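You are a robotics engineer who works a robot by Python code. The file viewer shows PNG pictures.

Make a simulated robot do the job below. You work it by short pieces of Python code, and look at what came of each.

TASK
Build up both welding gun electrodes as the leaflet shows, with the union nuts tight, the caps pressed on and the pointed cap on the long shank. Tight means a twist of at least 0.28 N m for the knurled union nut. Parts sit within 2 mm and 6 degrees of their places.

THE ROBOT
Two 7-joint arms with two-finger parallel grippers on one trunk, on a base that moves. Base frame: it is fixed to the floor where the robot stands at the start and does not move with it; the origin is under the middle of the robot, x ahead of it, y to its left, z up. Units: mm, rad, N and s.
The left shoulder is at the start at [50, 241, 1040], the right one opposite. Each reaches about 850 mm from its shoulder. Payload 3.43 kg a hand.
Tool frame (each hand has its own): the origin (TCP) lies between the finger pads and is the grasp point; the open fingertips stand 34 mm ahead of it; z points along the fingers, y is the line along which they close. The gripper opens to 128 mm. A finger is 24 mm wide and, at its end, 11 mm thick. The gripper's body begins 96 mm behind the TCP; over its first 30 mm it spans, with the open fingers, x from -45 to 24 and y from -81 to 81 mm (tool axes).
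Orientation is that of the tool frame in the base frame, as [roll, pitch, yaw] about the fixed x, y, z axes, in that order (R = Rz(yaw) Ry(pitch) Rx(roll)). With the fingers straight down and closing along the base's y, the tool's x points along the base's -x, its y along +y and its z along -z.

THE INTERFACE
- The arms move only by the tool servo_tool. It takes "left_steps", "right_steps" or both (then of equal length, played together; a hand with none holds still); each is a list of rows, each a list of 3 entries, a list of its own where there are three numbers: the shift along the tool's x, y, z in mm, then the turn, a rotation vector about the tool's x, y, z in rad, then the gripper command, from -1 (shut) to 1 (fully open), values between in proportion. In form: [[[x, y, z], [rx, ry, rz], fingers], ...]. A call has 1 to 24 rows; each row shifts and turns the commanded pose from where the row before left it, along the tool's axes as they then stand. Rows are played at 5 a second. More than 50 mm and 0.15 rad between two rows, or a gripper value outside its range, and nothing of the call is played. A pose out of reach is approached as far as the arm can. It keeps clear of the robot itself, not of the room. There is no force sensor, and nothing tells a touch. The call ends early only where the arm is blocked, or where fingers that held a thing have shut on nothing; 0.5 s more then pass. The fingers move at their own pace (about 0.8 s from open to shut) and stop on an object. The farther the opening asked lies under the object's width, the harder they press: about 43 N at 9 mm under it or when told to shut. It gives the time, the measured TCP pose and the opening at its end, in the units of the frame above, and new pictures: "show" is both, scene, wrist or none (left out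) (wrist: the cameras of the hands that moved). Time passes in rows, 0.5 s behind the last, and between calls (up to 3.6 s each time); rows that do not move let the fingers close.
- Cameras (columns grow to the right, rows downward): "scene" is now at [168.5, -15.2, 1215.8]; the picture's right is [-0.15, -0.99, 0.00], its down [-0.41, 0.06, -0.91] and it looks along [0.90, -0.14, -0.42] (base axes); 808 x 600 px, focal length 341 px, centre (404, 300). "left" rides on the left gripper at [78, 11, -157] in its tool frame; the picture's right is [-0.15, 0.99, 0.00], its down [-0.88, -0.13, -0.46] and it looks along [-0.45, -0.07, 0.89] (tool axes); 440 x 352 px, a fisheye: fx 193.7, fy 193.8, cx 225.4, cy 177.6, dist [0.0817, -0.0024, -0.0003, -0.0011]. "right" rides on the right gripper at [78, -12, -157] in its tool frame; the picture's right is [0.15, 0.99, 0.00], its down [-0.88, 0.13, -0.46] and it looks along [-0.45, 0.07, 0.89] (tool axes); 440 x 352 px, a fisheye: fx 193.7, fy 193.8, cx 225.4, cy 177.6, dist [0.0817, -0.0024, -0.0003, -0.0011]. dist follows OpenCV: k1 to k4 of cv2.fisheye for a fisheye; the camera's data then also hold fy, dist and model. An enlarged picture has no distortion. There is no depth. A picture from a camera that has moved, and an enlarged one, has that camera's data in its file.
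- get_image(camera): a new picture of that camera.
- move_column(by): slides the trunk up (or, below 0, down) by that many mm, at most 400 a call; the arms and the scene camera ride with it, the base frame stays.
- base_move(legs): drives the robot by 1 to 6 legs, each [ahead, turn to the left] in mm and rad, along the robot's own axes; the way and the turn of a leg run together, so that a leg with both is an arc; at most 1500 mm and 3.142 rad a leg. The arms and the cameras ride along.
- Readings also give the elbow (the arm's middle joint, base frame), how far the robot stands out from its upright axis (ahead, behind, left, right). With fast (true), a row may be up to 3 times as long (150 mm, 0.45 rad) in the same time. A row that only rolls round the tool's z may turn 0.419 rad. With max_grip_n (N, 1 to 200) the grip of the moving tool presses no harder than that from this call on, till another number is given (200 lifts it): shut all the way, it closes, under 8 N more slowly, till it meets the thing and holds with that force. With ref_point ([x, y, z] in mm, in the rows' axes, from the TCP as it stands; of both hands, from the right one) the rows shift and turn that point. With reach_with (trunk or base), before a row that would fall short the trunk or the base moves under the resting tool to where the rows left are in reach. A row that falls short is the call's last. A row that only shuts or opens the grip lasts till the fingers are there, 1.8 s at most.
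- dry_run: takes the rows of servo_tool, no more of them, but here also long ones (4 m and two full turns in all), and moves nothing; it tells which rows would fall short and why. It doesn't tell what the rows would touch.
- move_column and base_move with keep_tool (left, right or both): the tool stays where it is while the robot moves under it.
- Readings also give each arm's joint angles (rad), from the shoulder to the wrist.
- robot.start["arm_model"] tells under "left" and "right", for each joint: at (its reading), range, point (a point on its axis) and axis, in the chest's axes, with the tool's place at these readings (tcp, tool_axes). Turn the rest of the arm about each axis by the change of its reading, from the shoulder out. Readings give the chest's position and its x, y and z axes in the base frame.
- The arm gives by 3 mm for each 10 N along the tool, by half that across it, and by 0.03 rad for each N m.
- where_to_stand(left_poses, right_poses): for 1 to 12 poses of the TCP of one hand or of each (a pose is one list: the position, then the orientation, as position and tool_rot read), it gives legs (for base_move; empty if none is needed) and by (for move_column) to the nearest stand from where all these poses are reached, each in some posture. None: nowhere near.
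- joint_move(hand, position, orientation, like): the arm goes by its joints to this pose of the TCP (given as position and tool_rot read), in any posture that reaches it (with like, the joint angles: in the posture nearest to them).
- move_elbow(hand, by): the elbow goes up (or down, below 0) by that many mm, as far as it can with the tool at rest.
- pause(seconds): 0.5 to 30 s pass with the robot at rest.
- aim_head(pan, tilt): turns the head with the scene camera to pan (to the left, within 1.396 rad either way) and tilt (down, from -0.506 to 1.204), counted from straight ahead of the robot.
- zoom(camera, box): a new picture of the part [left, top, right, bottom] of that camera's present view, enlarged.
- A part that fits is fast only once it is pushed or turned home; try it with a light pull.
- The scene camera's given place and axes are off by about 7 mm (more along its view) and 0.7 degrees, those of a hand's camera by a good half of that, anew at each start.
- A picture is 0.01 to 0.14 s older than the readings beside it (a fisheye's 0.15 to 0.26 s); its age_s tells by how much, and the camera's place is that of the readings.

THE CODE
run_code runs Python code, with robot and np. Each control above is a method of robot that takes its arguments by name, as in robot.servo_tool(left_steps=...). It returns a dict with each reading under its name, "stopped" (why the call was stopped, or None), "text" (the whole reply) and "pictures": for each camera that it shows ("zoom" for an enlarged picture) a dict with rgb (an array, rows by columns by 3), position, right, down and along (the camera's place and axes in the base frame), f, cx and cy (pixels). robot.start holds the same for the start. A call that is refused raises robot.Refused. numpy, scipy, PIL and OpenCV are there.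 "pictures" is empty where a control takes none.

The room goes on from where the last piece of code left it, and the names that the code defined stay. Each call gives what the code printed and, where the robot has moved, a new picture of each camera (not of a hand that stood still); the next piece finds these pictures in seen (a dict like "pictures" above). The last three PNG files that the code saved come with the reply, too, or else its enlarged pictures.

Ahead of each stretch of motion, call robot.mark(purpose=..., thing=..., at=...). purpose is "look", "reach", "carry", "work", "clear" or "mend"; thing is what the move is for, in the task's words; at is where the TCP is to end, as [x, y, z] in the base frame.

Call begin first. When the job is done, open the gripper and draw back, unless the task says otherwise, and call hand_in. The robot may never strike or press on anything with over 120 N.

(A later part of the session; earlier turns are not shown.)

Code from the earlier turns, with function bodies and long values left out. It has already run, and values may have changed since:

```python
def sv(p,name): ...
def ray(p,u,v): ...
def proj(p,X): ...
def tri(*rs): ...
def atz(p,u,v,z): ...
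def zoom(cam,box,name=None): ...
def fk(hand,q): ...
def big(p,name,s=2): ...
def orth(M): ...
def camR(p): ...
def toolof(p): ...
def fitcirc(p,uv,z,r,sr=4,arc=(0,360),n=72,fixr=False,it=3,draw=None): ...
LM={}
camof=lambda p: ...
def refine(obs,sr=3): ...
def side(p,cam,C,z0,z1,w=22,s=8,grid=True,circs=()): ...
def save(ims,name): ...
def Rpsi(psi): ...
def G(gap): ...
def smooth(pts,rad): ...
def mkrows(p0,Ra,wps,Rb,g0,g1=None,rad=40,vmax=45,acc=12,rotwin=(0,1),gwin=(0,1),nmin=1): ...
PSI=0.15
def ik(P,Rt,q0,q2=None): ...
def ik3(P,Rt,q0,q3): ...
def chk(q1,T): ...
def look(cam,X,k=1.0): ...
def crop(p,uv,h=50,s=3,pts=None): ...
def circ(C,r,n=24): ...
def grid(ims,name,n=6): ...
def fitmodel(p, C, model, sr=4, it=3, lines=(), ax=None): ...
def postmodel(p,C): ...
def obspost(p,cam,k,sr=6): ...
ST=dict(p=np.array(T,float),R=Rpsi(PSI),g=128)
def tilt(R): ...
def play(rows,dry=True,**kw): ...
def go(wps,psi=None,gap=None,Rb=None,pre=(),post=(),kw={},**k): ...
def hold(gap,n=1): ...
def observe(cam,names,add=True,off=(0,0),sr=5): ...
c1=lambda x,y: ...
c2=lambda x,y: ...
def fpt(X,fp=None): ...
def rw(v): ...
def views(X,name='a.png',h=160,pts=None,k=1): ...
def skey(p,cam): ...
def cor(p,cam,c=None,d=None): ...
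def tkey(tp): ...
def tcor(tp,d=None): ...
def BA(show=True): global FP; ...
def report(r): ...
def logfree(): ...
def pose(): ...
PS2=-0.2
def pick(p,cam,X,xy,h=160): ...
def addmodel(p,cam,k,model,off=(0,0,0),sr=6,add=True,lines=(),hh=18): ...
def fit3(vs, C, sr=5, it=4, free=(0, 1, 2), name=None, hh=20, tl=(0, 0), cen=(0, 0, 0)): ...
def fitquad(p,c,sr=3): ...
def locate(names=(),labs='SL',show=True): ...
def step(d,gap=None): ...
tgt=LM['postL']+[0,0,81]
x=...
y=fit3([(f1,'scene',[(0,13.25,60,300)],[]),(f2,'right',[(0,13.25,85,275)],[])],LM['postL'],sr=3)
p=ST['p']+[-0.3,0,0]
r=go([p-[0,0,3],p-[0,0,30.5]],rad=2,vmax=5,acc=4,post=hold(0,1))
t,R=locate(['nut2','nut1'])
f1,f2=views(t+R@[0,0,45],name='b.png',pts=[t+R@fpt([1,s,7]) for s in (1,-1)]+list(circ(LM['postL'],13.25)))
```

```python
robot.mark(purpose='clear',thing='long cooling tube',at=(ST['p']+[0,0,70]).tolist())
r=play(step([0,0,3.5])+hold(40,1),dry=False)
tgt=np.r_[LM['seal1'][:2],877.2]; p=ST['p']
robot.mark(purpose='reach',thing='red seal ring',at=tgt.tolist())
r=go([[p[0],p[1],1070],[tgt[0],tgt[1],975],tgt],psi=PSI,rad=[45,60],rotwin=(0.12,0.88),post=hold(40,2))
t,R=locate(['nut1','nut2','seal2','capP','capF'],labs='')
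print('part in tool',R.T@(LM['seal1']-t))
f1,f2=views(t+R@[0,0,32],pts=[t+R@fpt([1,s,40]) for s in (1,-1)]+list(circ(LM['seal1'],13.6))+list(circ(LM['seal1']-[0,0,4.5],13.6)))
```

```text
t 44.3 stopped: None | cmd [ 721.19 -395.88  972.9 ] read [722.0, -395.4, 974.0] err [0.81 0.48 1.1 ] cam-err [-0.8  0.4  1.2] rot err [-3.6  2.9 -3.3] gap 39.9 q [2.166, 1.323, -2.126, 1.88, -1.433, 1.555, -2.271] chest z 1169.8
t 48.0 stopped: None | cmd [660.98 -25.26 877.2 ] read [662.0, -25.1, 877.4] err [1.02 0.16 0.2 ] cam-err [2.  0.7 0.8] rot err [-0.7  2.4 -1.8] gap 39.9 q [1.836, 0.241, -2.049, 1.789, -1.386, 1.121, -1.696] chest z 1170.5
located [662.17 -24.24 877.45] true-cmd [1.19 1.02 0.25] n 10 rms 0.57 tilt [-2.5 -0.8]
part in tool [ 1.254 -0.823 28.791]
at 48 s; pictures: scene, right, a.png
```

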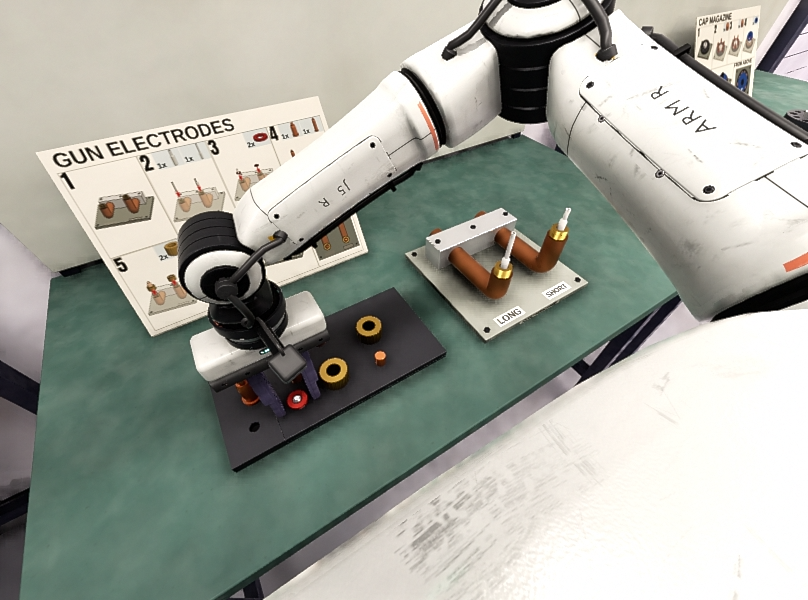

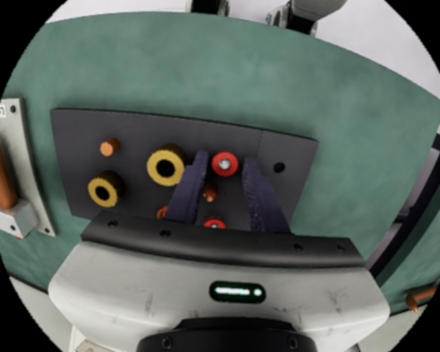

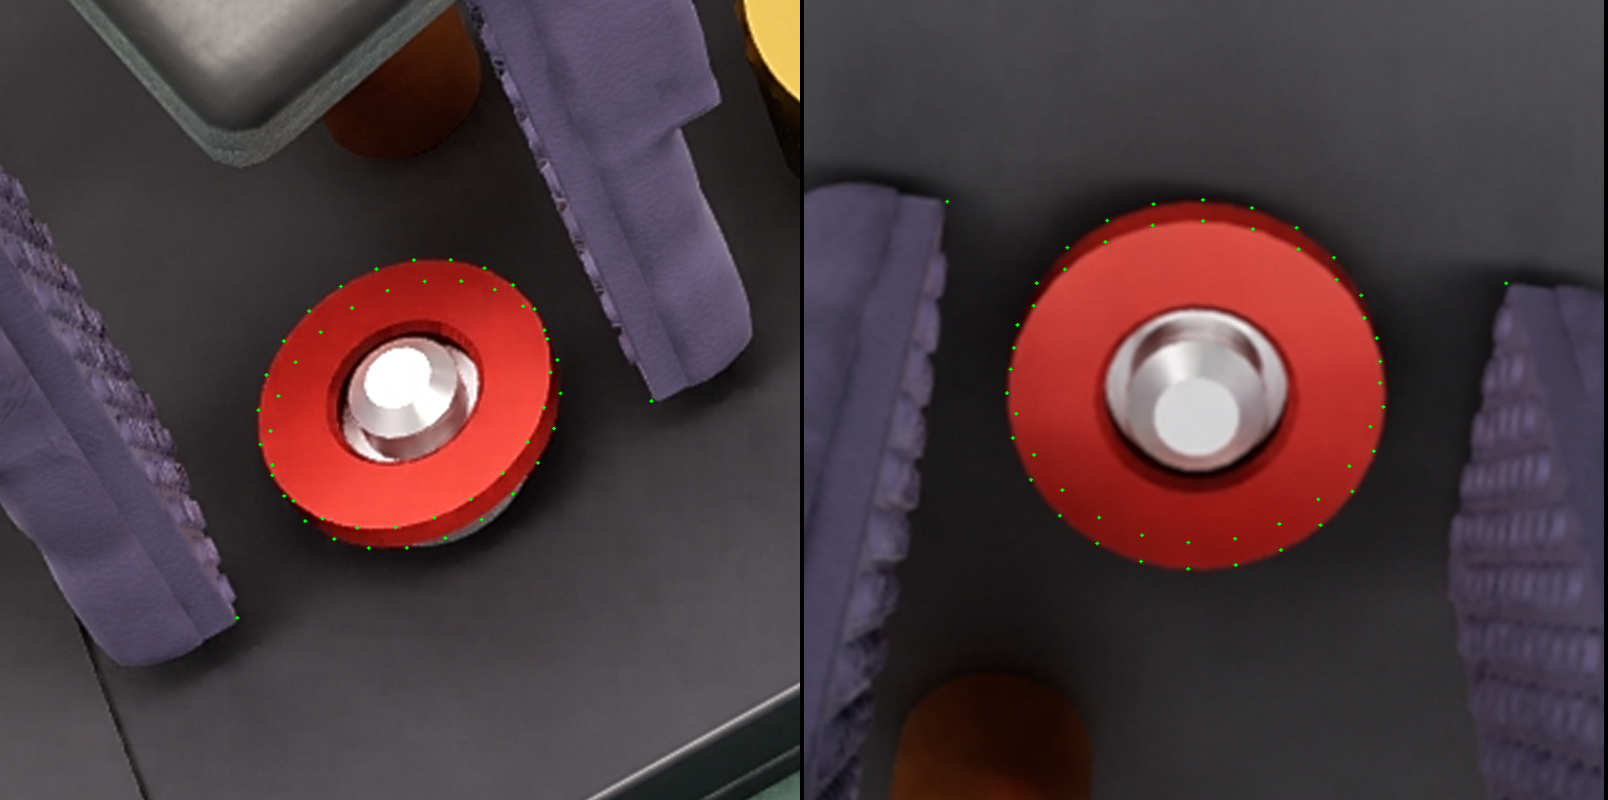

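```python
r=play(step([-1,-.8,-.5])+hold(0,1),dry=False,max_grip_n=18)
assert 23<r['right_finger_gap']<29
tgt=LM['postS']+[0,0,75]; p=ST['p']
robot.mark(purpose='carry',thing='red seal ring',at=(LM['postS']+[0,0,34]).tolist())
r=go([[p[0],p[1],1030],[tgt[0],tgt[1],1070],tgt],psi=PS2,rad=[90,38],rotwin=(0.15,0.92),post=hold(0,2))
t,R=locate(['nut2']); 
f1,f2=views(t+R@[0,0,38],name='b.png',pts=[t+R@fpt([1,s,27]) for s in (1,-1)]+list(circ(t+R@[0.3,0,28.4],13.6))+list(circ(LM['postS']+[0,0,37.3],3.6)))
```

```text
t 49.3 stopped: None | cmd [659.98 -26.06 876.7 ] read [660.4, -25.1, 877.1] err [0.42 0.96 0.4 ] cam-err [0.8 0.3 0.7] rot err [-0.2  1.1 -2.4] gap 26.3 q [1.838, 0.244, -2.051, 1.798, -1.389, 1.121, -1.689] chest z 1170.5
t 53.4 stopped: None | cmd [ 739.24 -514.54 1024.17] read [737.3, -513.8, 1025.2] err [-1.94  0.74  1.03] cam-err [-0.8  1.7  0.6] rot err [ 0.2 -0.4  1.2] gap 25.9 q [2.239, 1.415, -2.047, 1.56, -1.475, 1.758, -2.662] chest z 1170.7
located [ 737.96 -514.59 1024.79] true-cmd [-1.29 -0.05  0.61] n 10 rms 0.45 tilt [0.4 0.1]
at 53 s; pictures: scene, right, b.png
```

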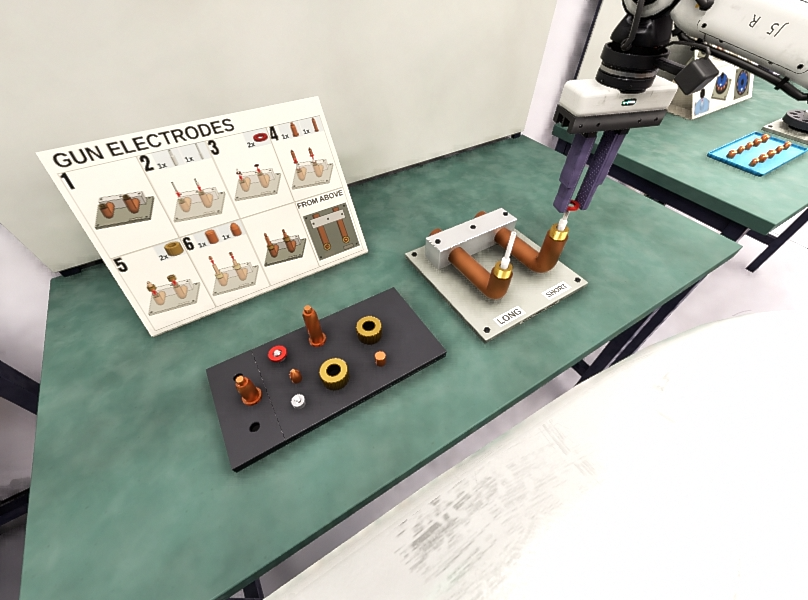

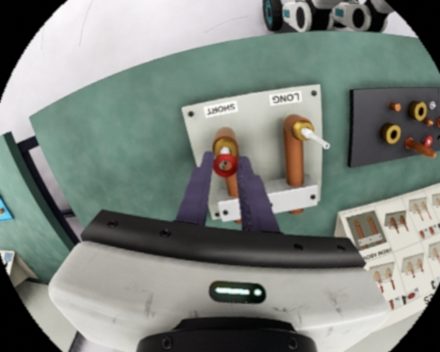

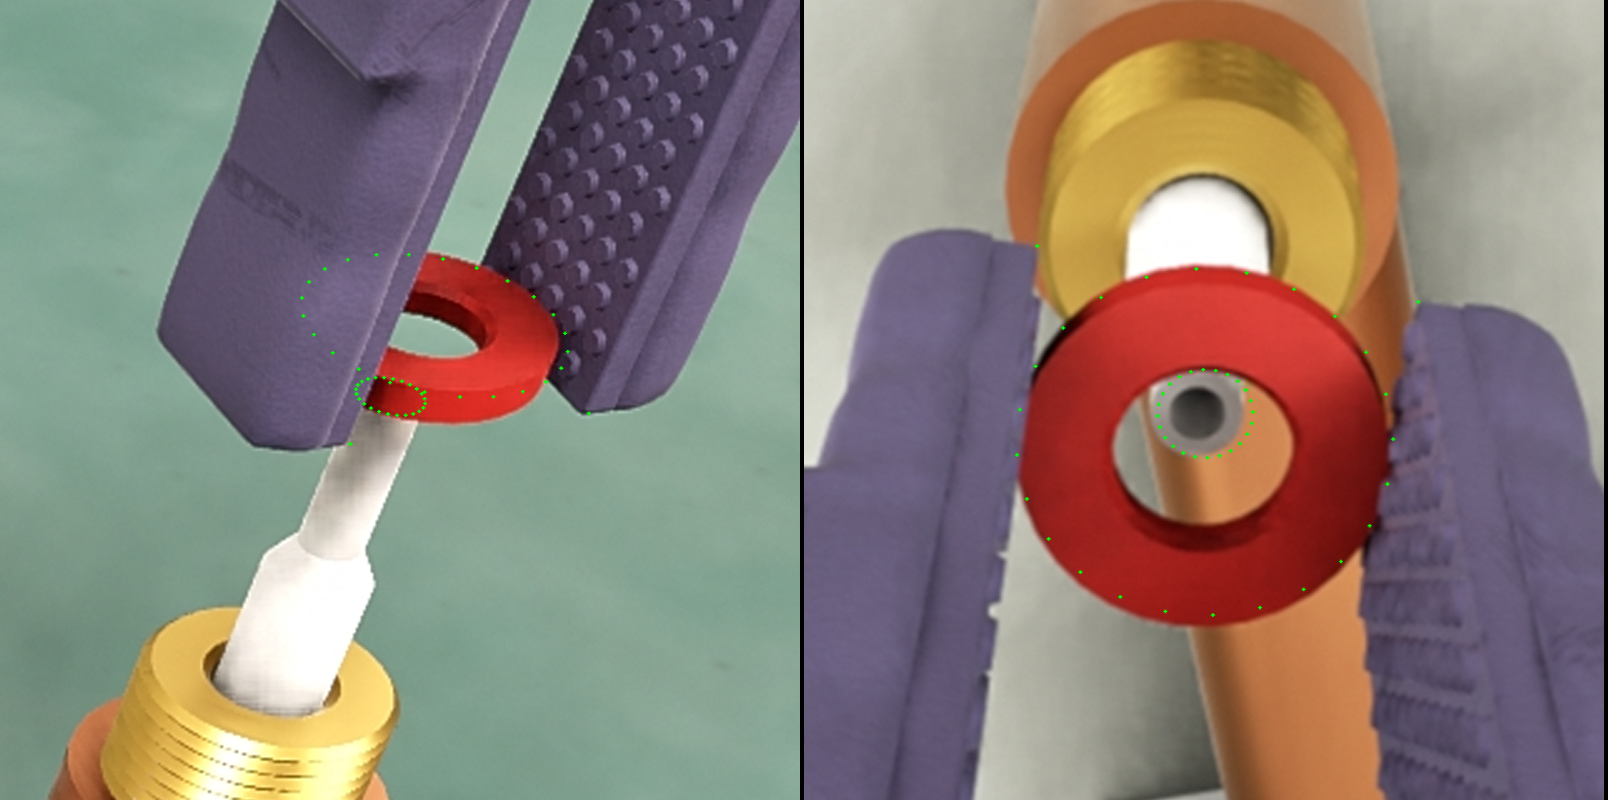

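```python
def fitseal(f1,f2,C,name='a.png',sr=4,free=(0,1,2,3,4)):
    return fit3([(f1,'scene',[(0,13.6,190,355),(0,6.65,190,355),(-4.5,13.6,180,250)],[]),(f2,'right',[(0,13.6,-65,65),(0,6.65,100,260),(-4.5,13.6,145,215),(-4.5,6.65,-60,60)],[])],C,free=free,name=name,sr=sr)
x=fitseal(f1,f2,t+R@[-.5,0,28.4])
print('in tool',R.T@(x[:3]-t),'to post',LM['postS']-x[:3])
g1,g2=look('scene',LM['postS']),look('right',LM['postS'])
y=fit3([(g1,'scene',[(0,13.25,60,300)],[]),(g2,'right',[(0,13.25,85,275)],[])],LM['postS'],sr=3,name='b.png'); print(y[:3]-x[:3])
```

```text
fit [ 738.62 -514.68  996.13] tilt mrad [-18.  12.] +- [0.1  0.06 0.17 0.01 0.01] med px 0.2 used 0.67
in tool [-0.659  0.042 28.66 ] to post [  0.624   0.138 -46.955]
fit [ 739.27 -514.74  949.03] tilt mrad [0. 0.] +- [0.1  0.09 0.15] med px 0.3 used 1.0
[  0.652  -0.059 -47.099]
at 53 s; pictures: a.png, b.png
```

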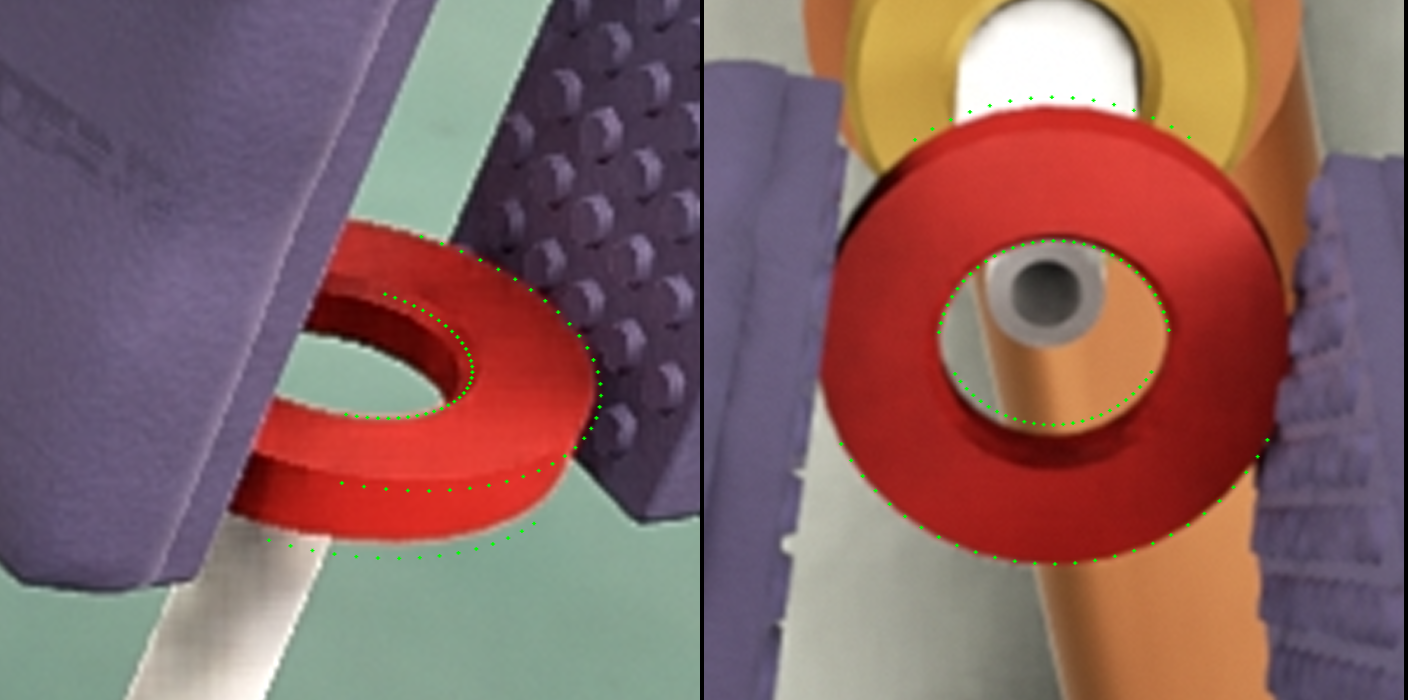

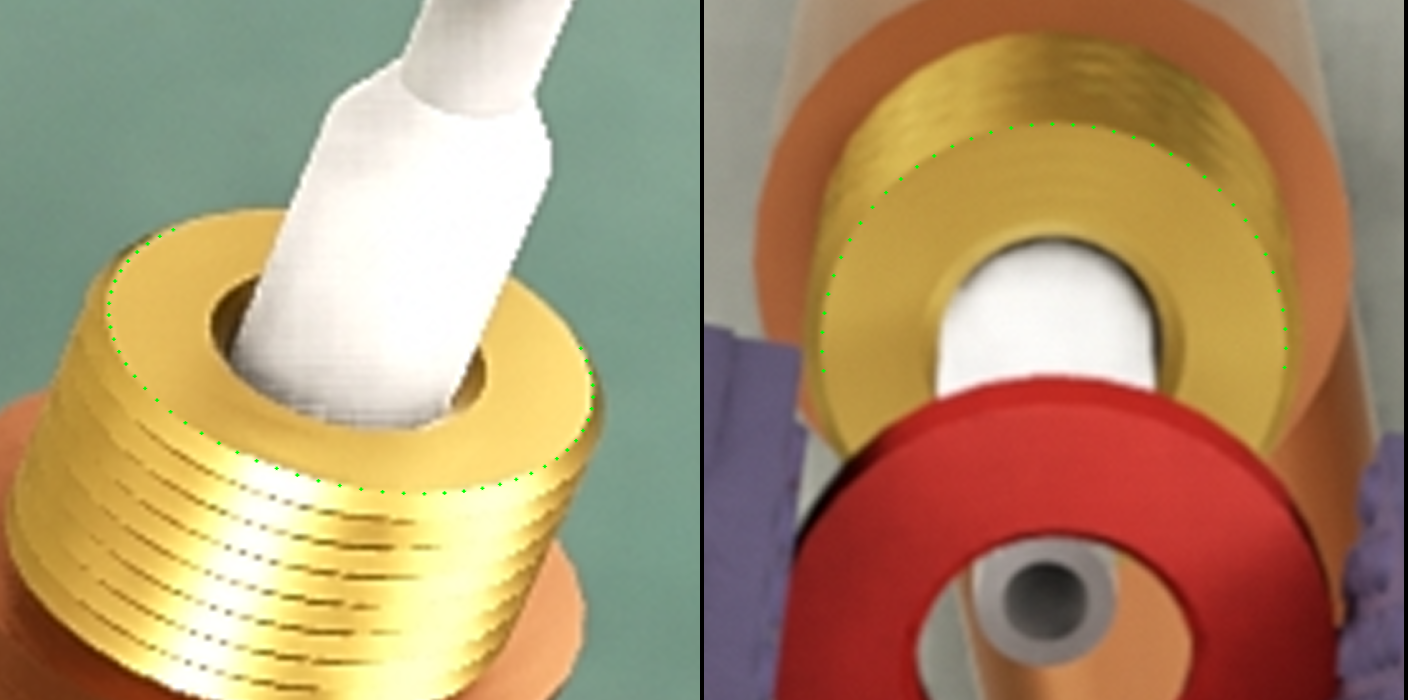

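```python
def fitseal(f1,f2,C,name='a.png',sr=5,free=(0,1,2,3,4),tl=(0,0)):
    return fit3([(f1,'scene',[(0,13.6,190,355),(-4.5,13.6,180,250)],[]),(f2,'right',[(0,13.6,-65,65),(-.6,6.65,100,260),(-4.5,13.6,145,215),(-3.9,6.65,-60,60)],[])],C,free=free,name=name,sr=sr,tl=tl,it=5)
x=fitseal(f1,f2,t+R@[-.5,0,28.4],tl=(0.04,0)); d=y[:3]-x[:3]; print(d)
assert np.linalg.norm(d[:2])<1.5
p=ST['p']+[d[0],d[1]-0.2,0]
r=go([p-[0,0,4],[p[0],p[1],LM['postS'][2]+34.2]],rad=2,vmax=7,acc=4,post=hold(0,1))
t,R=locate(['nut2']); 
f1,f2=views(t+R@[0,0,32],name='b.png',pts=[t+R@fpt([1,s,27]) for s in (1,-1)]+list(circ(LM['postS']+[0,0,4.5],13.6)))
```

```text
fit [ 738.92 -514.7   996.36] tilt mrad [-1. -4.] +- [0.2  0.1  0.23 0.01 0.02] med px 0.7 used 0.97
[  0.355  -0.042 -47.334]
t 55.3 stopped: None | cmd [ 739.6  -514.78  983.37] read [740.4, -513.6, 983.4] err [0.8  1.18 0.03] cam-err [-0.2  0.7  0.1] rot err [-0.5  0.7  2. ] gap 25.9 q [2.154, 1.435, -2.07, 1.581, -1.496, 1.649, -2.662] chest z 1170.7
located [ 739.85 -514.65  984.86] true-cmd [0.25 0.14 1.49] n 10 rms 0.28 tilt [-0.7 -0.6]
at 55 s; pictures: scene, right, a.png, b.png
```

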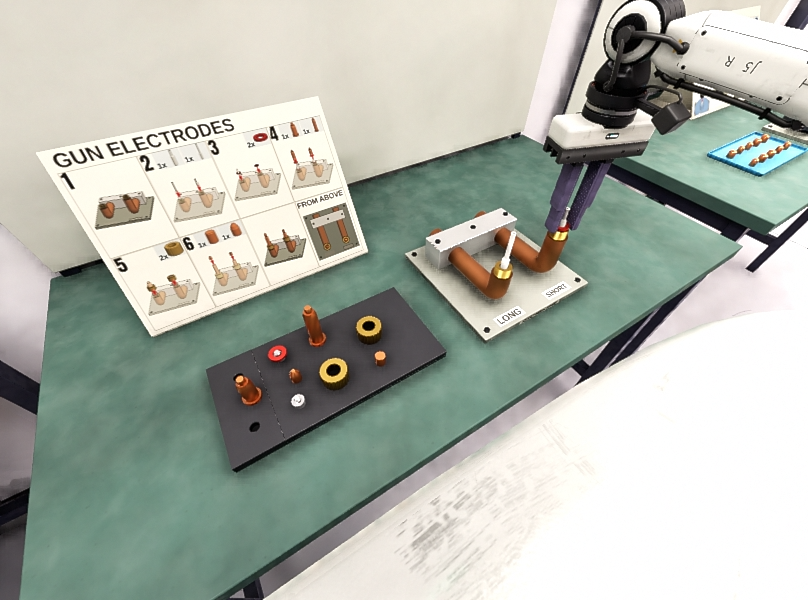

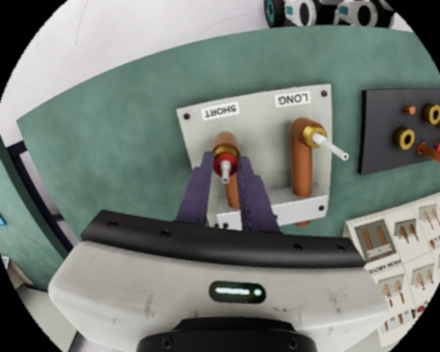

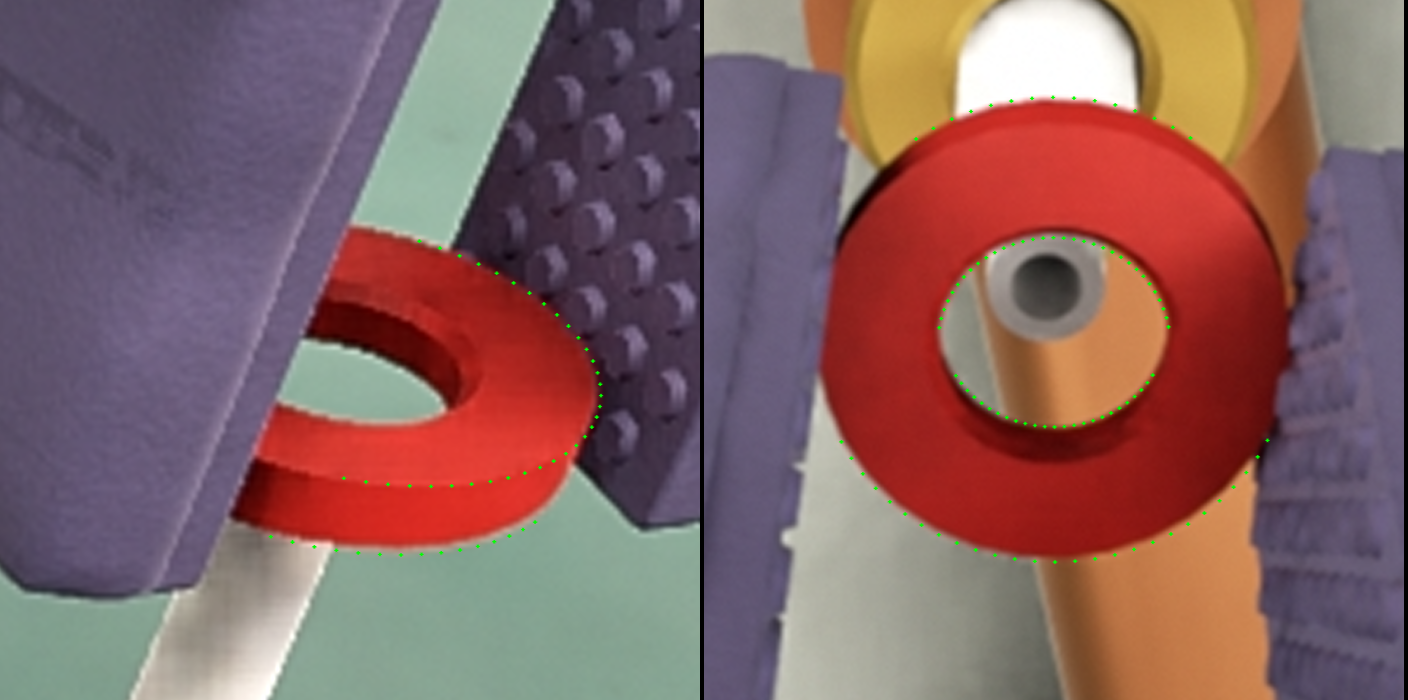

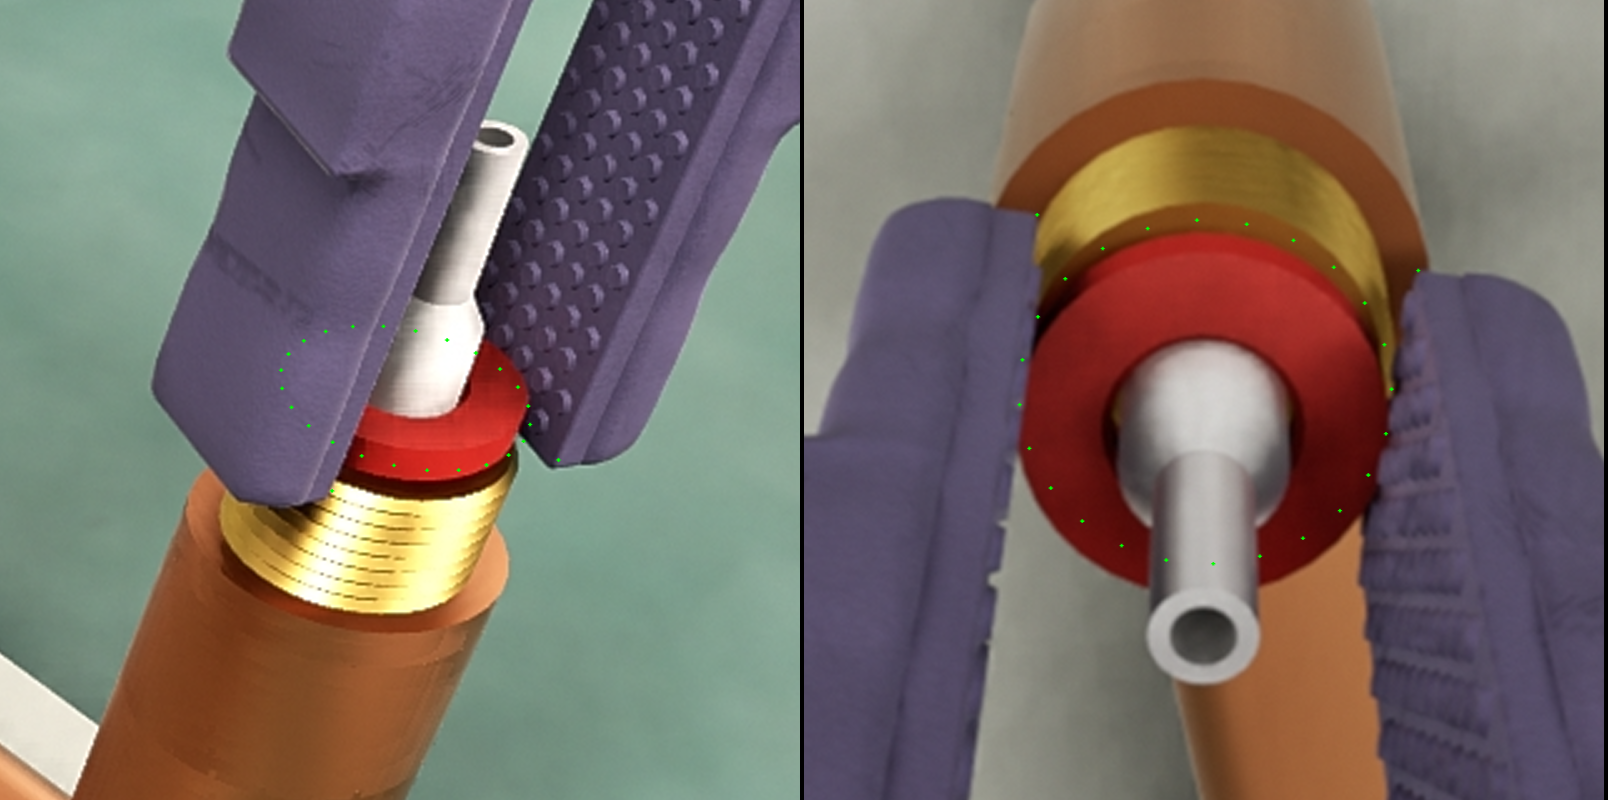

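```python
r=play(step([-.8,0,-1.5])+hold(40,1),dry=False)
g1=look('scene',LM['postS']+[0,0,10]); g2=look('right',LM['postS']+[0,0,10])
save([side(g1,'scene',LM['postS'],930,995,w=22,s=12,circs=[(LM['postS']+[0,0,4.3],13.5)])],'b.png')
tgt=np.r_[LM['seal2'][:2]-[0.5,0.6],877.5]; p=ST['p']
robot.mark(purpose='reach',thing='second red seal ring',at=tgt.tolist())
r=go([[p[0],p[1],1075],[tgt[0],tgt[1],1000],tgt],psi=PSI,rad=[45,50],rotwin=(0.1,0.85),post=hold(40,2))
t,R=locate(['nut1','nut2','capP','capF','shankS'],labs='')
print('part in tool',R.T@(LM['seal2']-t))
f1,f2=views(t+R@[0,0,32],pts=[t+R@fpt([1,s,40]) for s in (1,-1)]+list(circ(LM['seal2'],13.6))+list(circ(LM['seal2']-[0,0,4.3],13.6)))
```

```text
t 56.2 stopped: None | cmd [ 738.8  -514.78  981.87] read [738.8, -513.1, 981.7] err [-0.    1.68 -0.17] cam-err [ 1.3 -0.3  0.3] rot err [-2.6  0.1  2. ] gap 40.2 q [2.15, 1.436, -2.072, 1.585, -1.497, 1.644, -2.662] chest z 1170.6
t 60.5 stopped: None | cmd [749.48 -12.54 877.5 ] read [749.9, -10.6, 876.2] err [ 0.42  1.94 -1.3 ] cam-err [-0.2  2.6 -0.8] rot err [-0.8  3.3 -2.3] gap 40.2 q [1.752, 0.178, -2.018, 1.407, -1.309, 1.201, -2.0] chest z 1170.4
located [749.66 -10.36 876.58] true-cmd [ 0.18  2.18 -0.92] n 10 rms 0.43 tilt [-3.4 -0.7]
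part in tool [-0.174 -1.601 27.737]
at 61 s; pictures: scene, right, b.png, a.png
```

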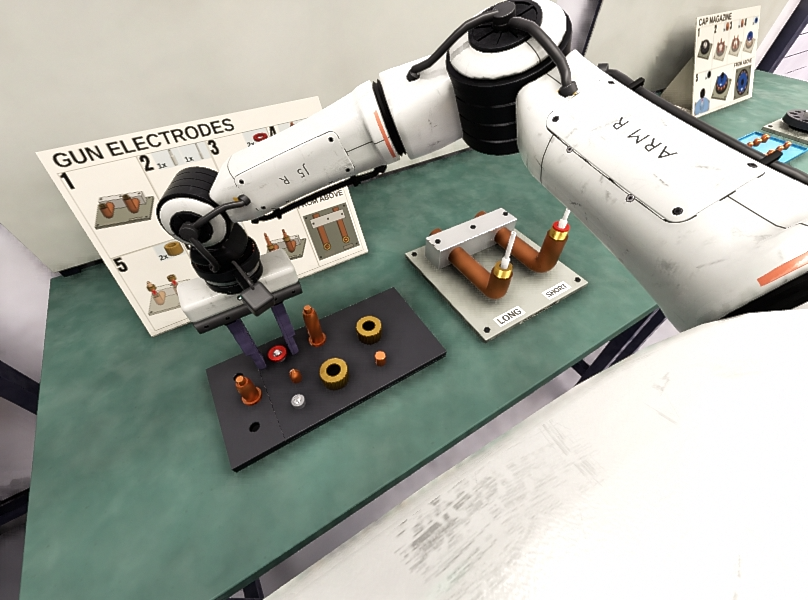

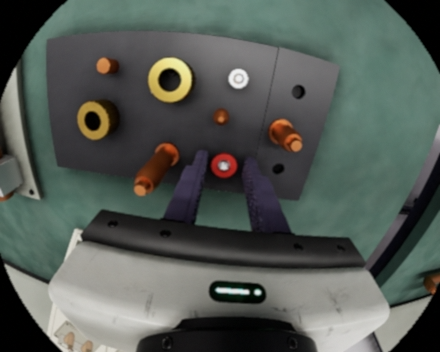

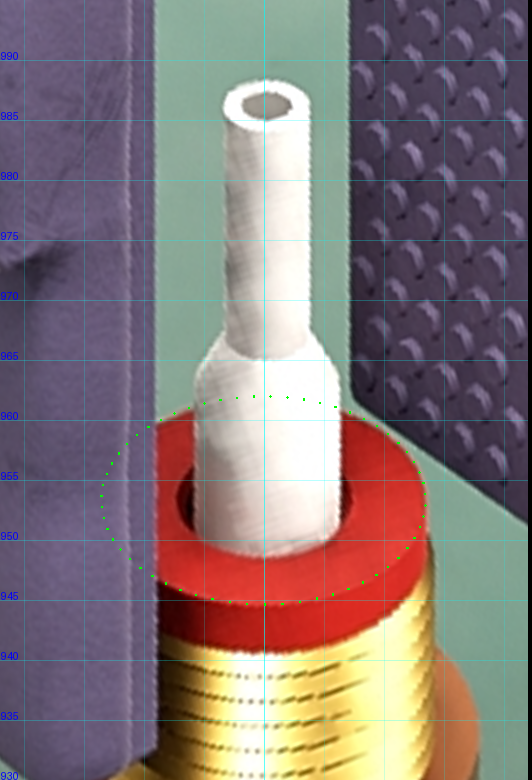

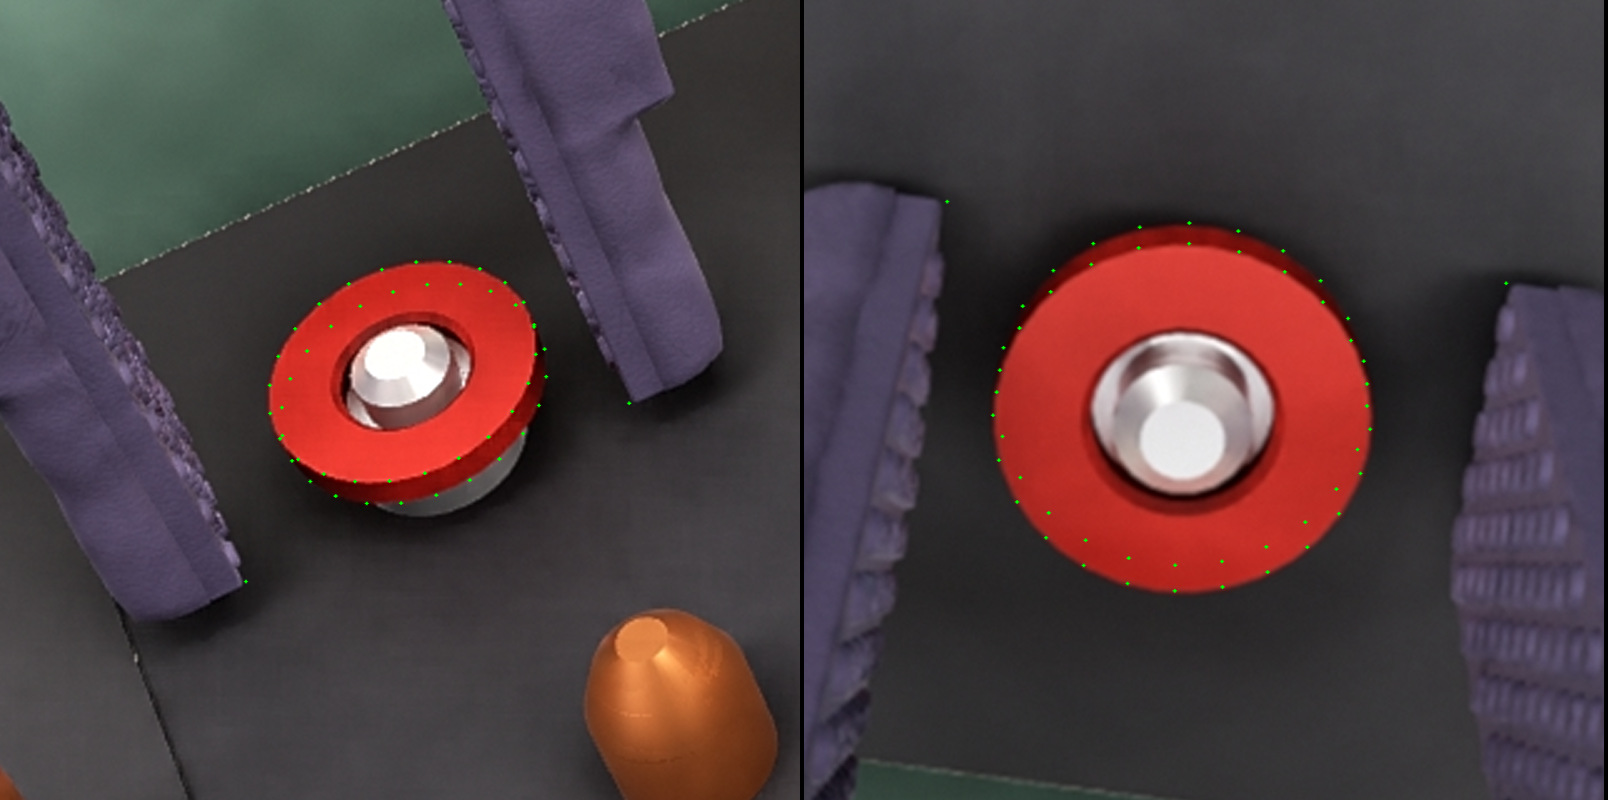

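```python
r=play(step([.3,-1.6,.9])+hold(0,1),dry=False,max_grip_n=18)
assert 23<r['right_finger_gap']<29
tgt=np.r_[LM['postL'][:2],1024]; p=ST['p']
robot.mark(purpose='carry',thing='second red seal ring',at=(LM['postL']+[0,0,34]).tolist())
r=go([[p[0],p[1],1060],[tgt[0],tgt[1],1060],tgt],psi=PS2,rad=[95,30],rotwin=(0.2,0.92),post=hold(0,2))
t,R=locate(['nut2','nut1']); 
f1,f2=views(t+R@[0,0,38],name='b.png',pts=[t+R@fpt([1,s,27]) for s in (1,-1)]+list(circ(LM['postL']+[0,0,67],3.6)))
def fitseal(f1,f2,C,name='a.png',sr=5,free=(0,1,2,3,4),tl=(0,0)):
    return fit3([(f1,'scene',[(0,13.5,190,355),(-4.1,13.5,180,250)],[]),(f2,'right',[(0,13.5,-65,65),(-.7,6.65,100,260),(-4.1,13.5,145,215),(-3.4,6.65,-60,60)],[])],C,free=free,name=name,sr=sr,tl=tl,it=5)
x=fitseal(f1,f2,t+R@[0,0,28.4])
def fitpost(k,name=None):
    g1,g2=look('scene',LM[k]),look('right',LM[k])
    return fit3([(g1,'scene',[(0,13.25,60,300)],[]),(g2,'right',[(0,13.25,85,275)],[])],LM[k],sr=3,name=name)[:3]
y=fitpost('postL'); d=y-x[:3]; print('in tool',R.T@(x[:3]-t),'d',d)
```

```text
t 62.0 stopped: None | cmd [749.78 -14.14 878.4 ] read [750.1, -13.3, 878.4] err [0.32 0.84 0.  ] cam-err [ 0.2  0.1 -0.4] rot err [-1.9  3.1 -1. ] gap 26.4 q [1.756, 0.185, -2.018, 1.415, -1.309, 1.201, -2.0] chest z 1170.4
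t 65.7 stopped: None | cmd [ 721.49 -395.88 1024.  ] read [722.9, -396.5, 1023.7] err [ 1.41 -0.62 -0.3 ] cam-err [ 1.2 -1.5 -0.3] rot err [-2.1  7.5 -3.3] gap 26.3 q [2.238, 1.297, -2.065, 1.833, -1.365, 1.681, -2.285] chest z 1170.8
located [ 722.25 -397.4  1024.37] true-cmd [ 0.76 -1.52  0.37] n 12 rms 0.3 tilt [-7.4 -2.2]
fit [ 722.35 -397.51  995.37] tilt mrad [  5. -18.] +- [0.08 0.06 0.14 0.01 0.01] med px 0.2 used 0.97
fit [ 721.45 -395.8   919.15] tilt mrad [0. 0.] +- [0.1  0.09 0.17] med px 0.2 used 1.0
in tool [-0.314  0.023 28.994] d [ -0.899   1.707 -76.223]
at 66 s; pictures: scene, right, b.png, a.png
```

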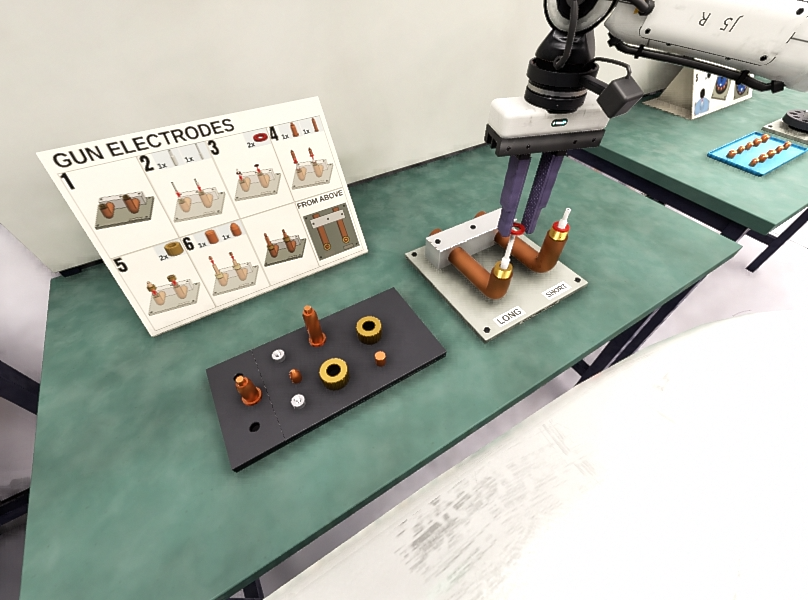

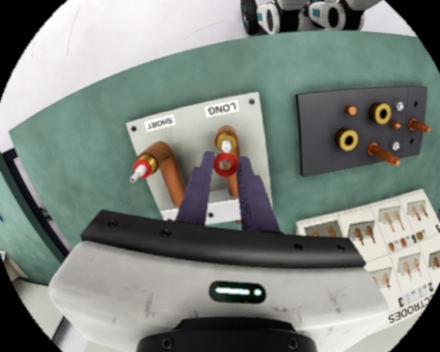

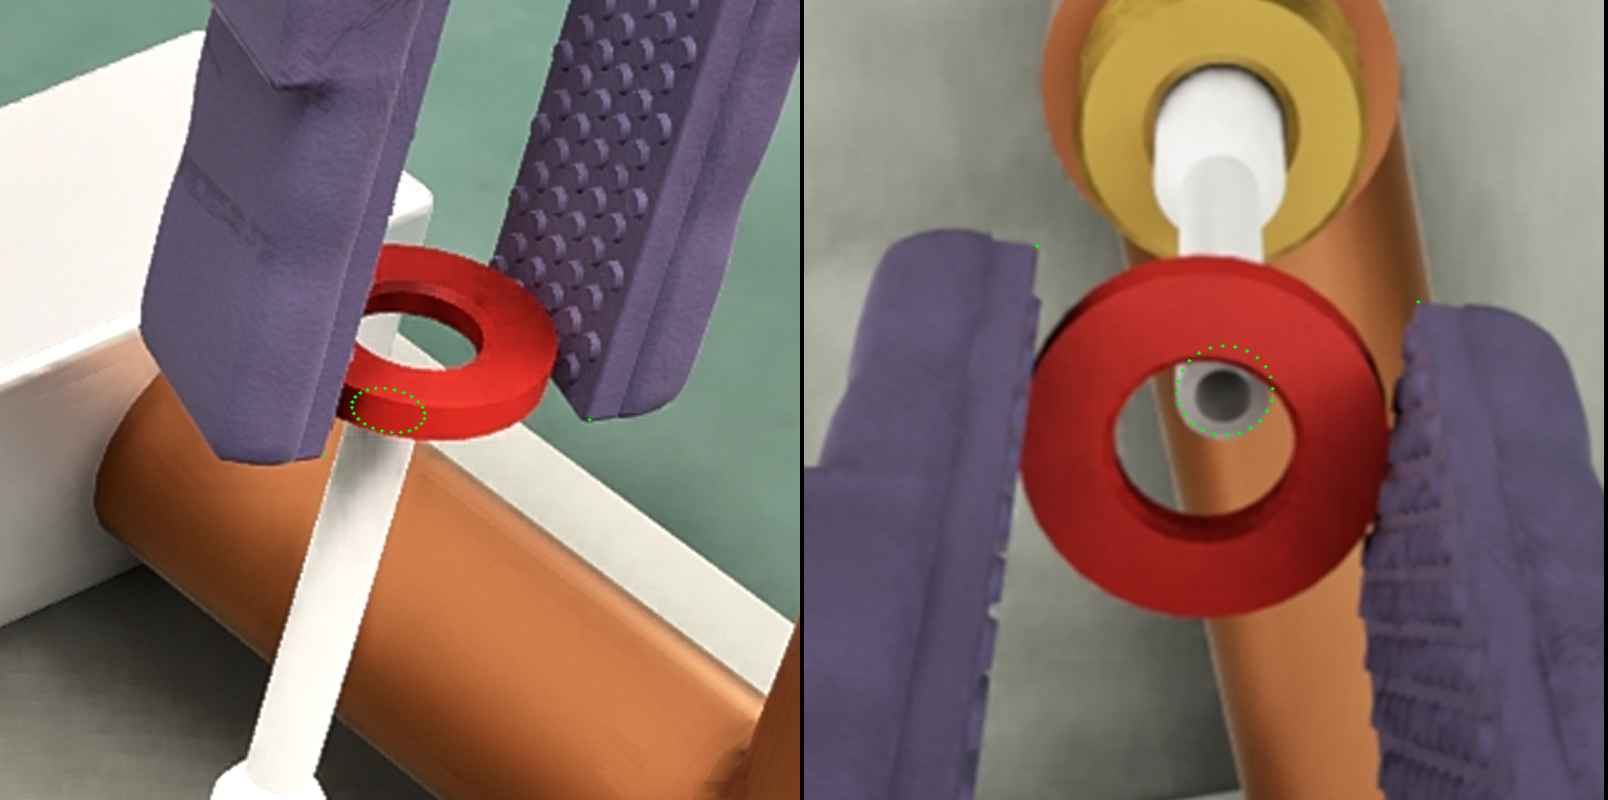

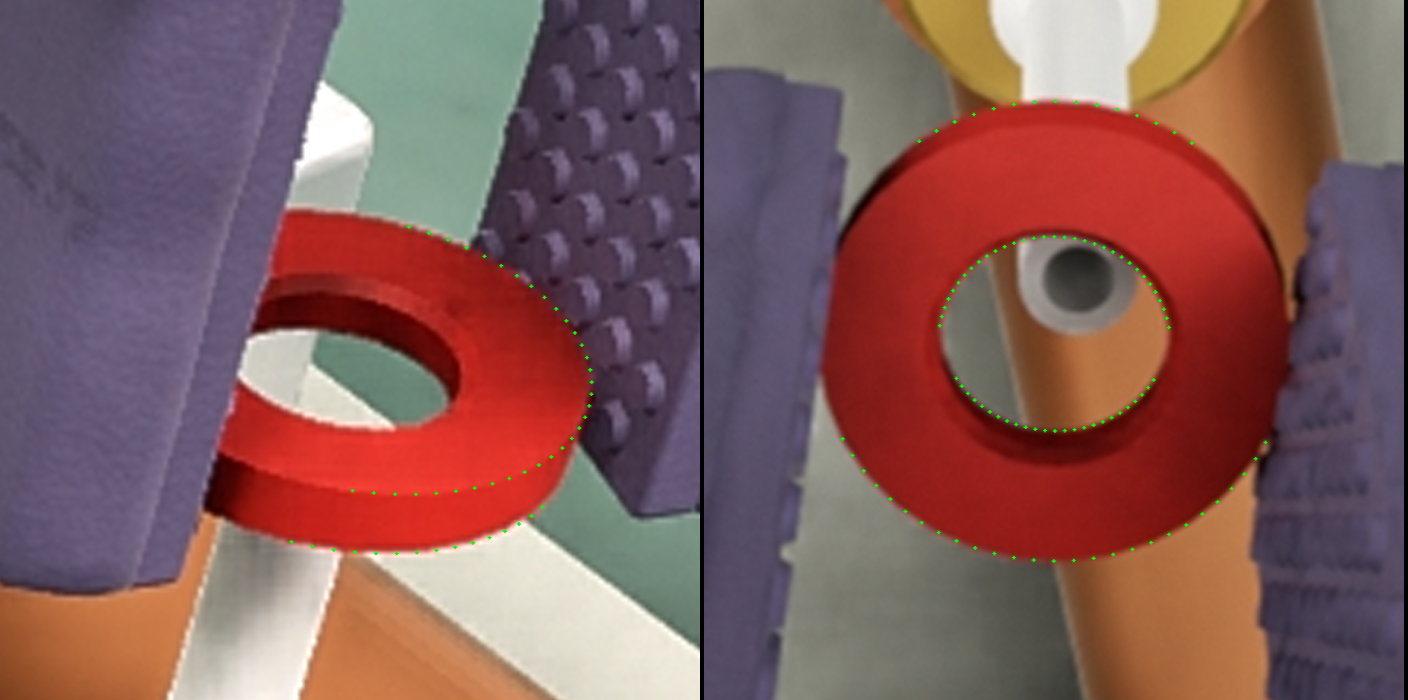

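```python
p=ST['p']+[-0.6,1.1,0]
r=go([p-[0,0,3],[p[0],p[1],LM['postL'][2]+33+21]],rad=2,vmax=12,acc=5,post=hold(0,1))
t,R=locate(['nut2','nut1']); f1,f2=views(t+R@[0,0,38],name='b.png')
x=fitseal(f1,f2,t+R@[-.3,0,29],sr=3); y=fitpost('postL'); d=y-x[:3]; print('in tool',R.T@(x[:3]-t),'d',d, LM['postL']-(t+R@[-.3,0,29]))
```

```text
t 67.4 stopped: None | cmd [ 720.89 -394.78  972.9 ] read [721.5, -395.4, 974.7] err [ 0.61 -0.62  1.8 ] cam-err [ 0.9 -1.1  0.8] rot err [ 3.2 -4.  -3.1] gap 26.3 q [2.138, 1.332, -2.094, 1.885, -1.442, 1.557, -2.271] chest z 1170.8
located [ 720.98 -395.86  974.04] true-cmd [ 0.09 -1.08  1.14] n 12 rms 0.53 tilt [4.  2.6]
fit [ 721.48 -395.84  944.71] tilt mrad [-27. -23.] +- [0.11 0.06 0.18 0.01 0.01] med px 0.2 used 0.93
fit [ 721.41 -395.9   919.02] tilt mrad [0. 0.] +- [0.1  0.09 0.18] med px 0.2 used 0.97
in tool [-0.383  0.018 29.339] d [ -0.072  -0.057 -25.687] [  0.097  -0.039 -26.145]
at 67 s; pictures: scene, right, b.png, a.png
```

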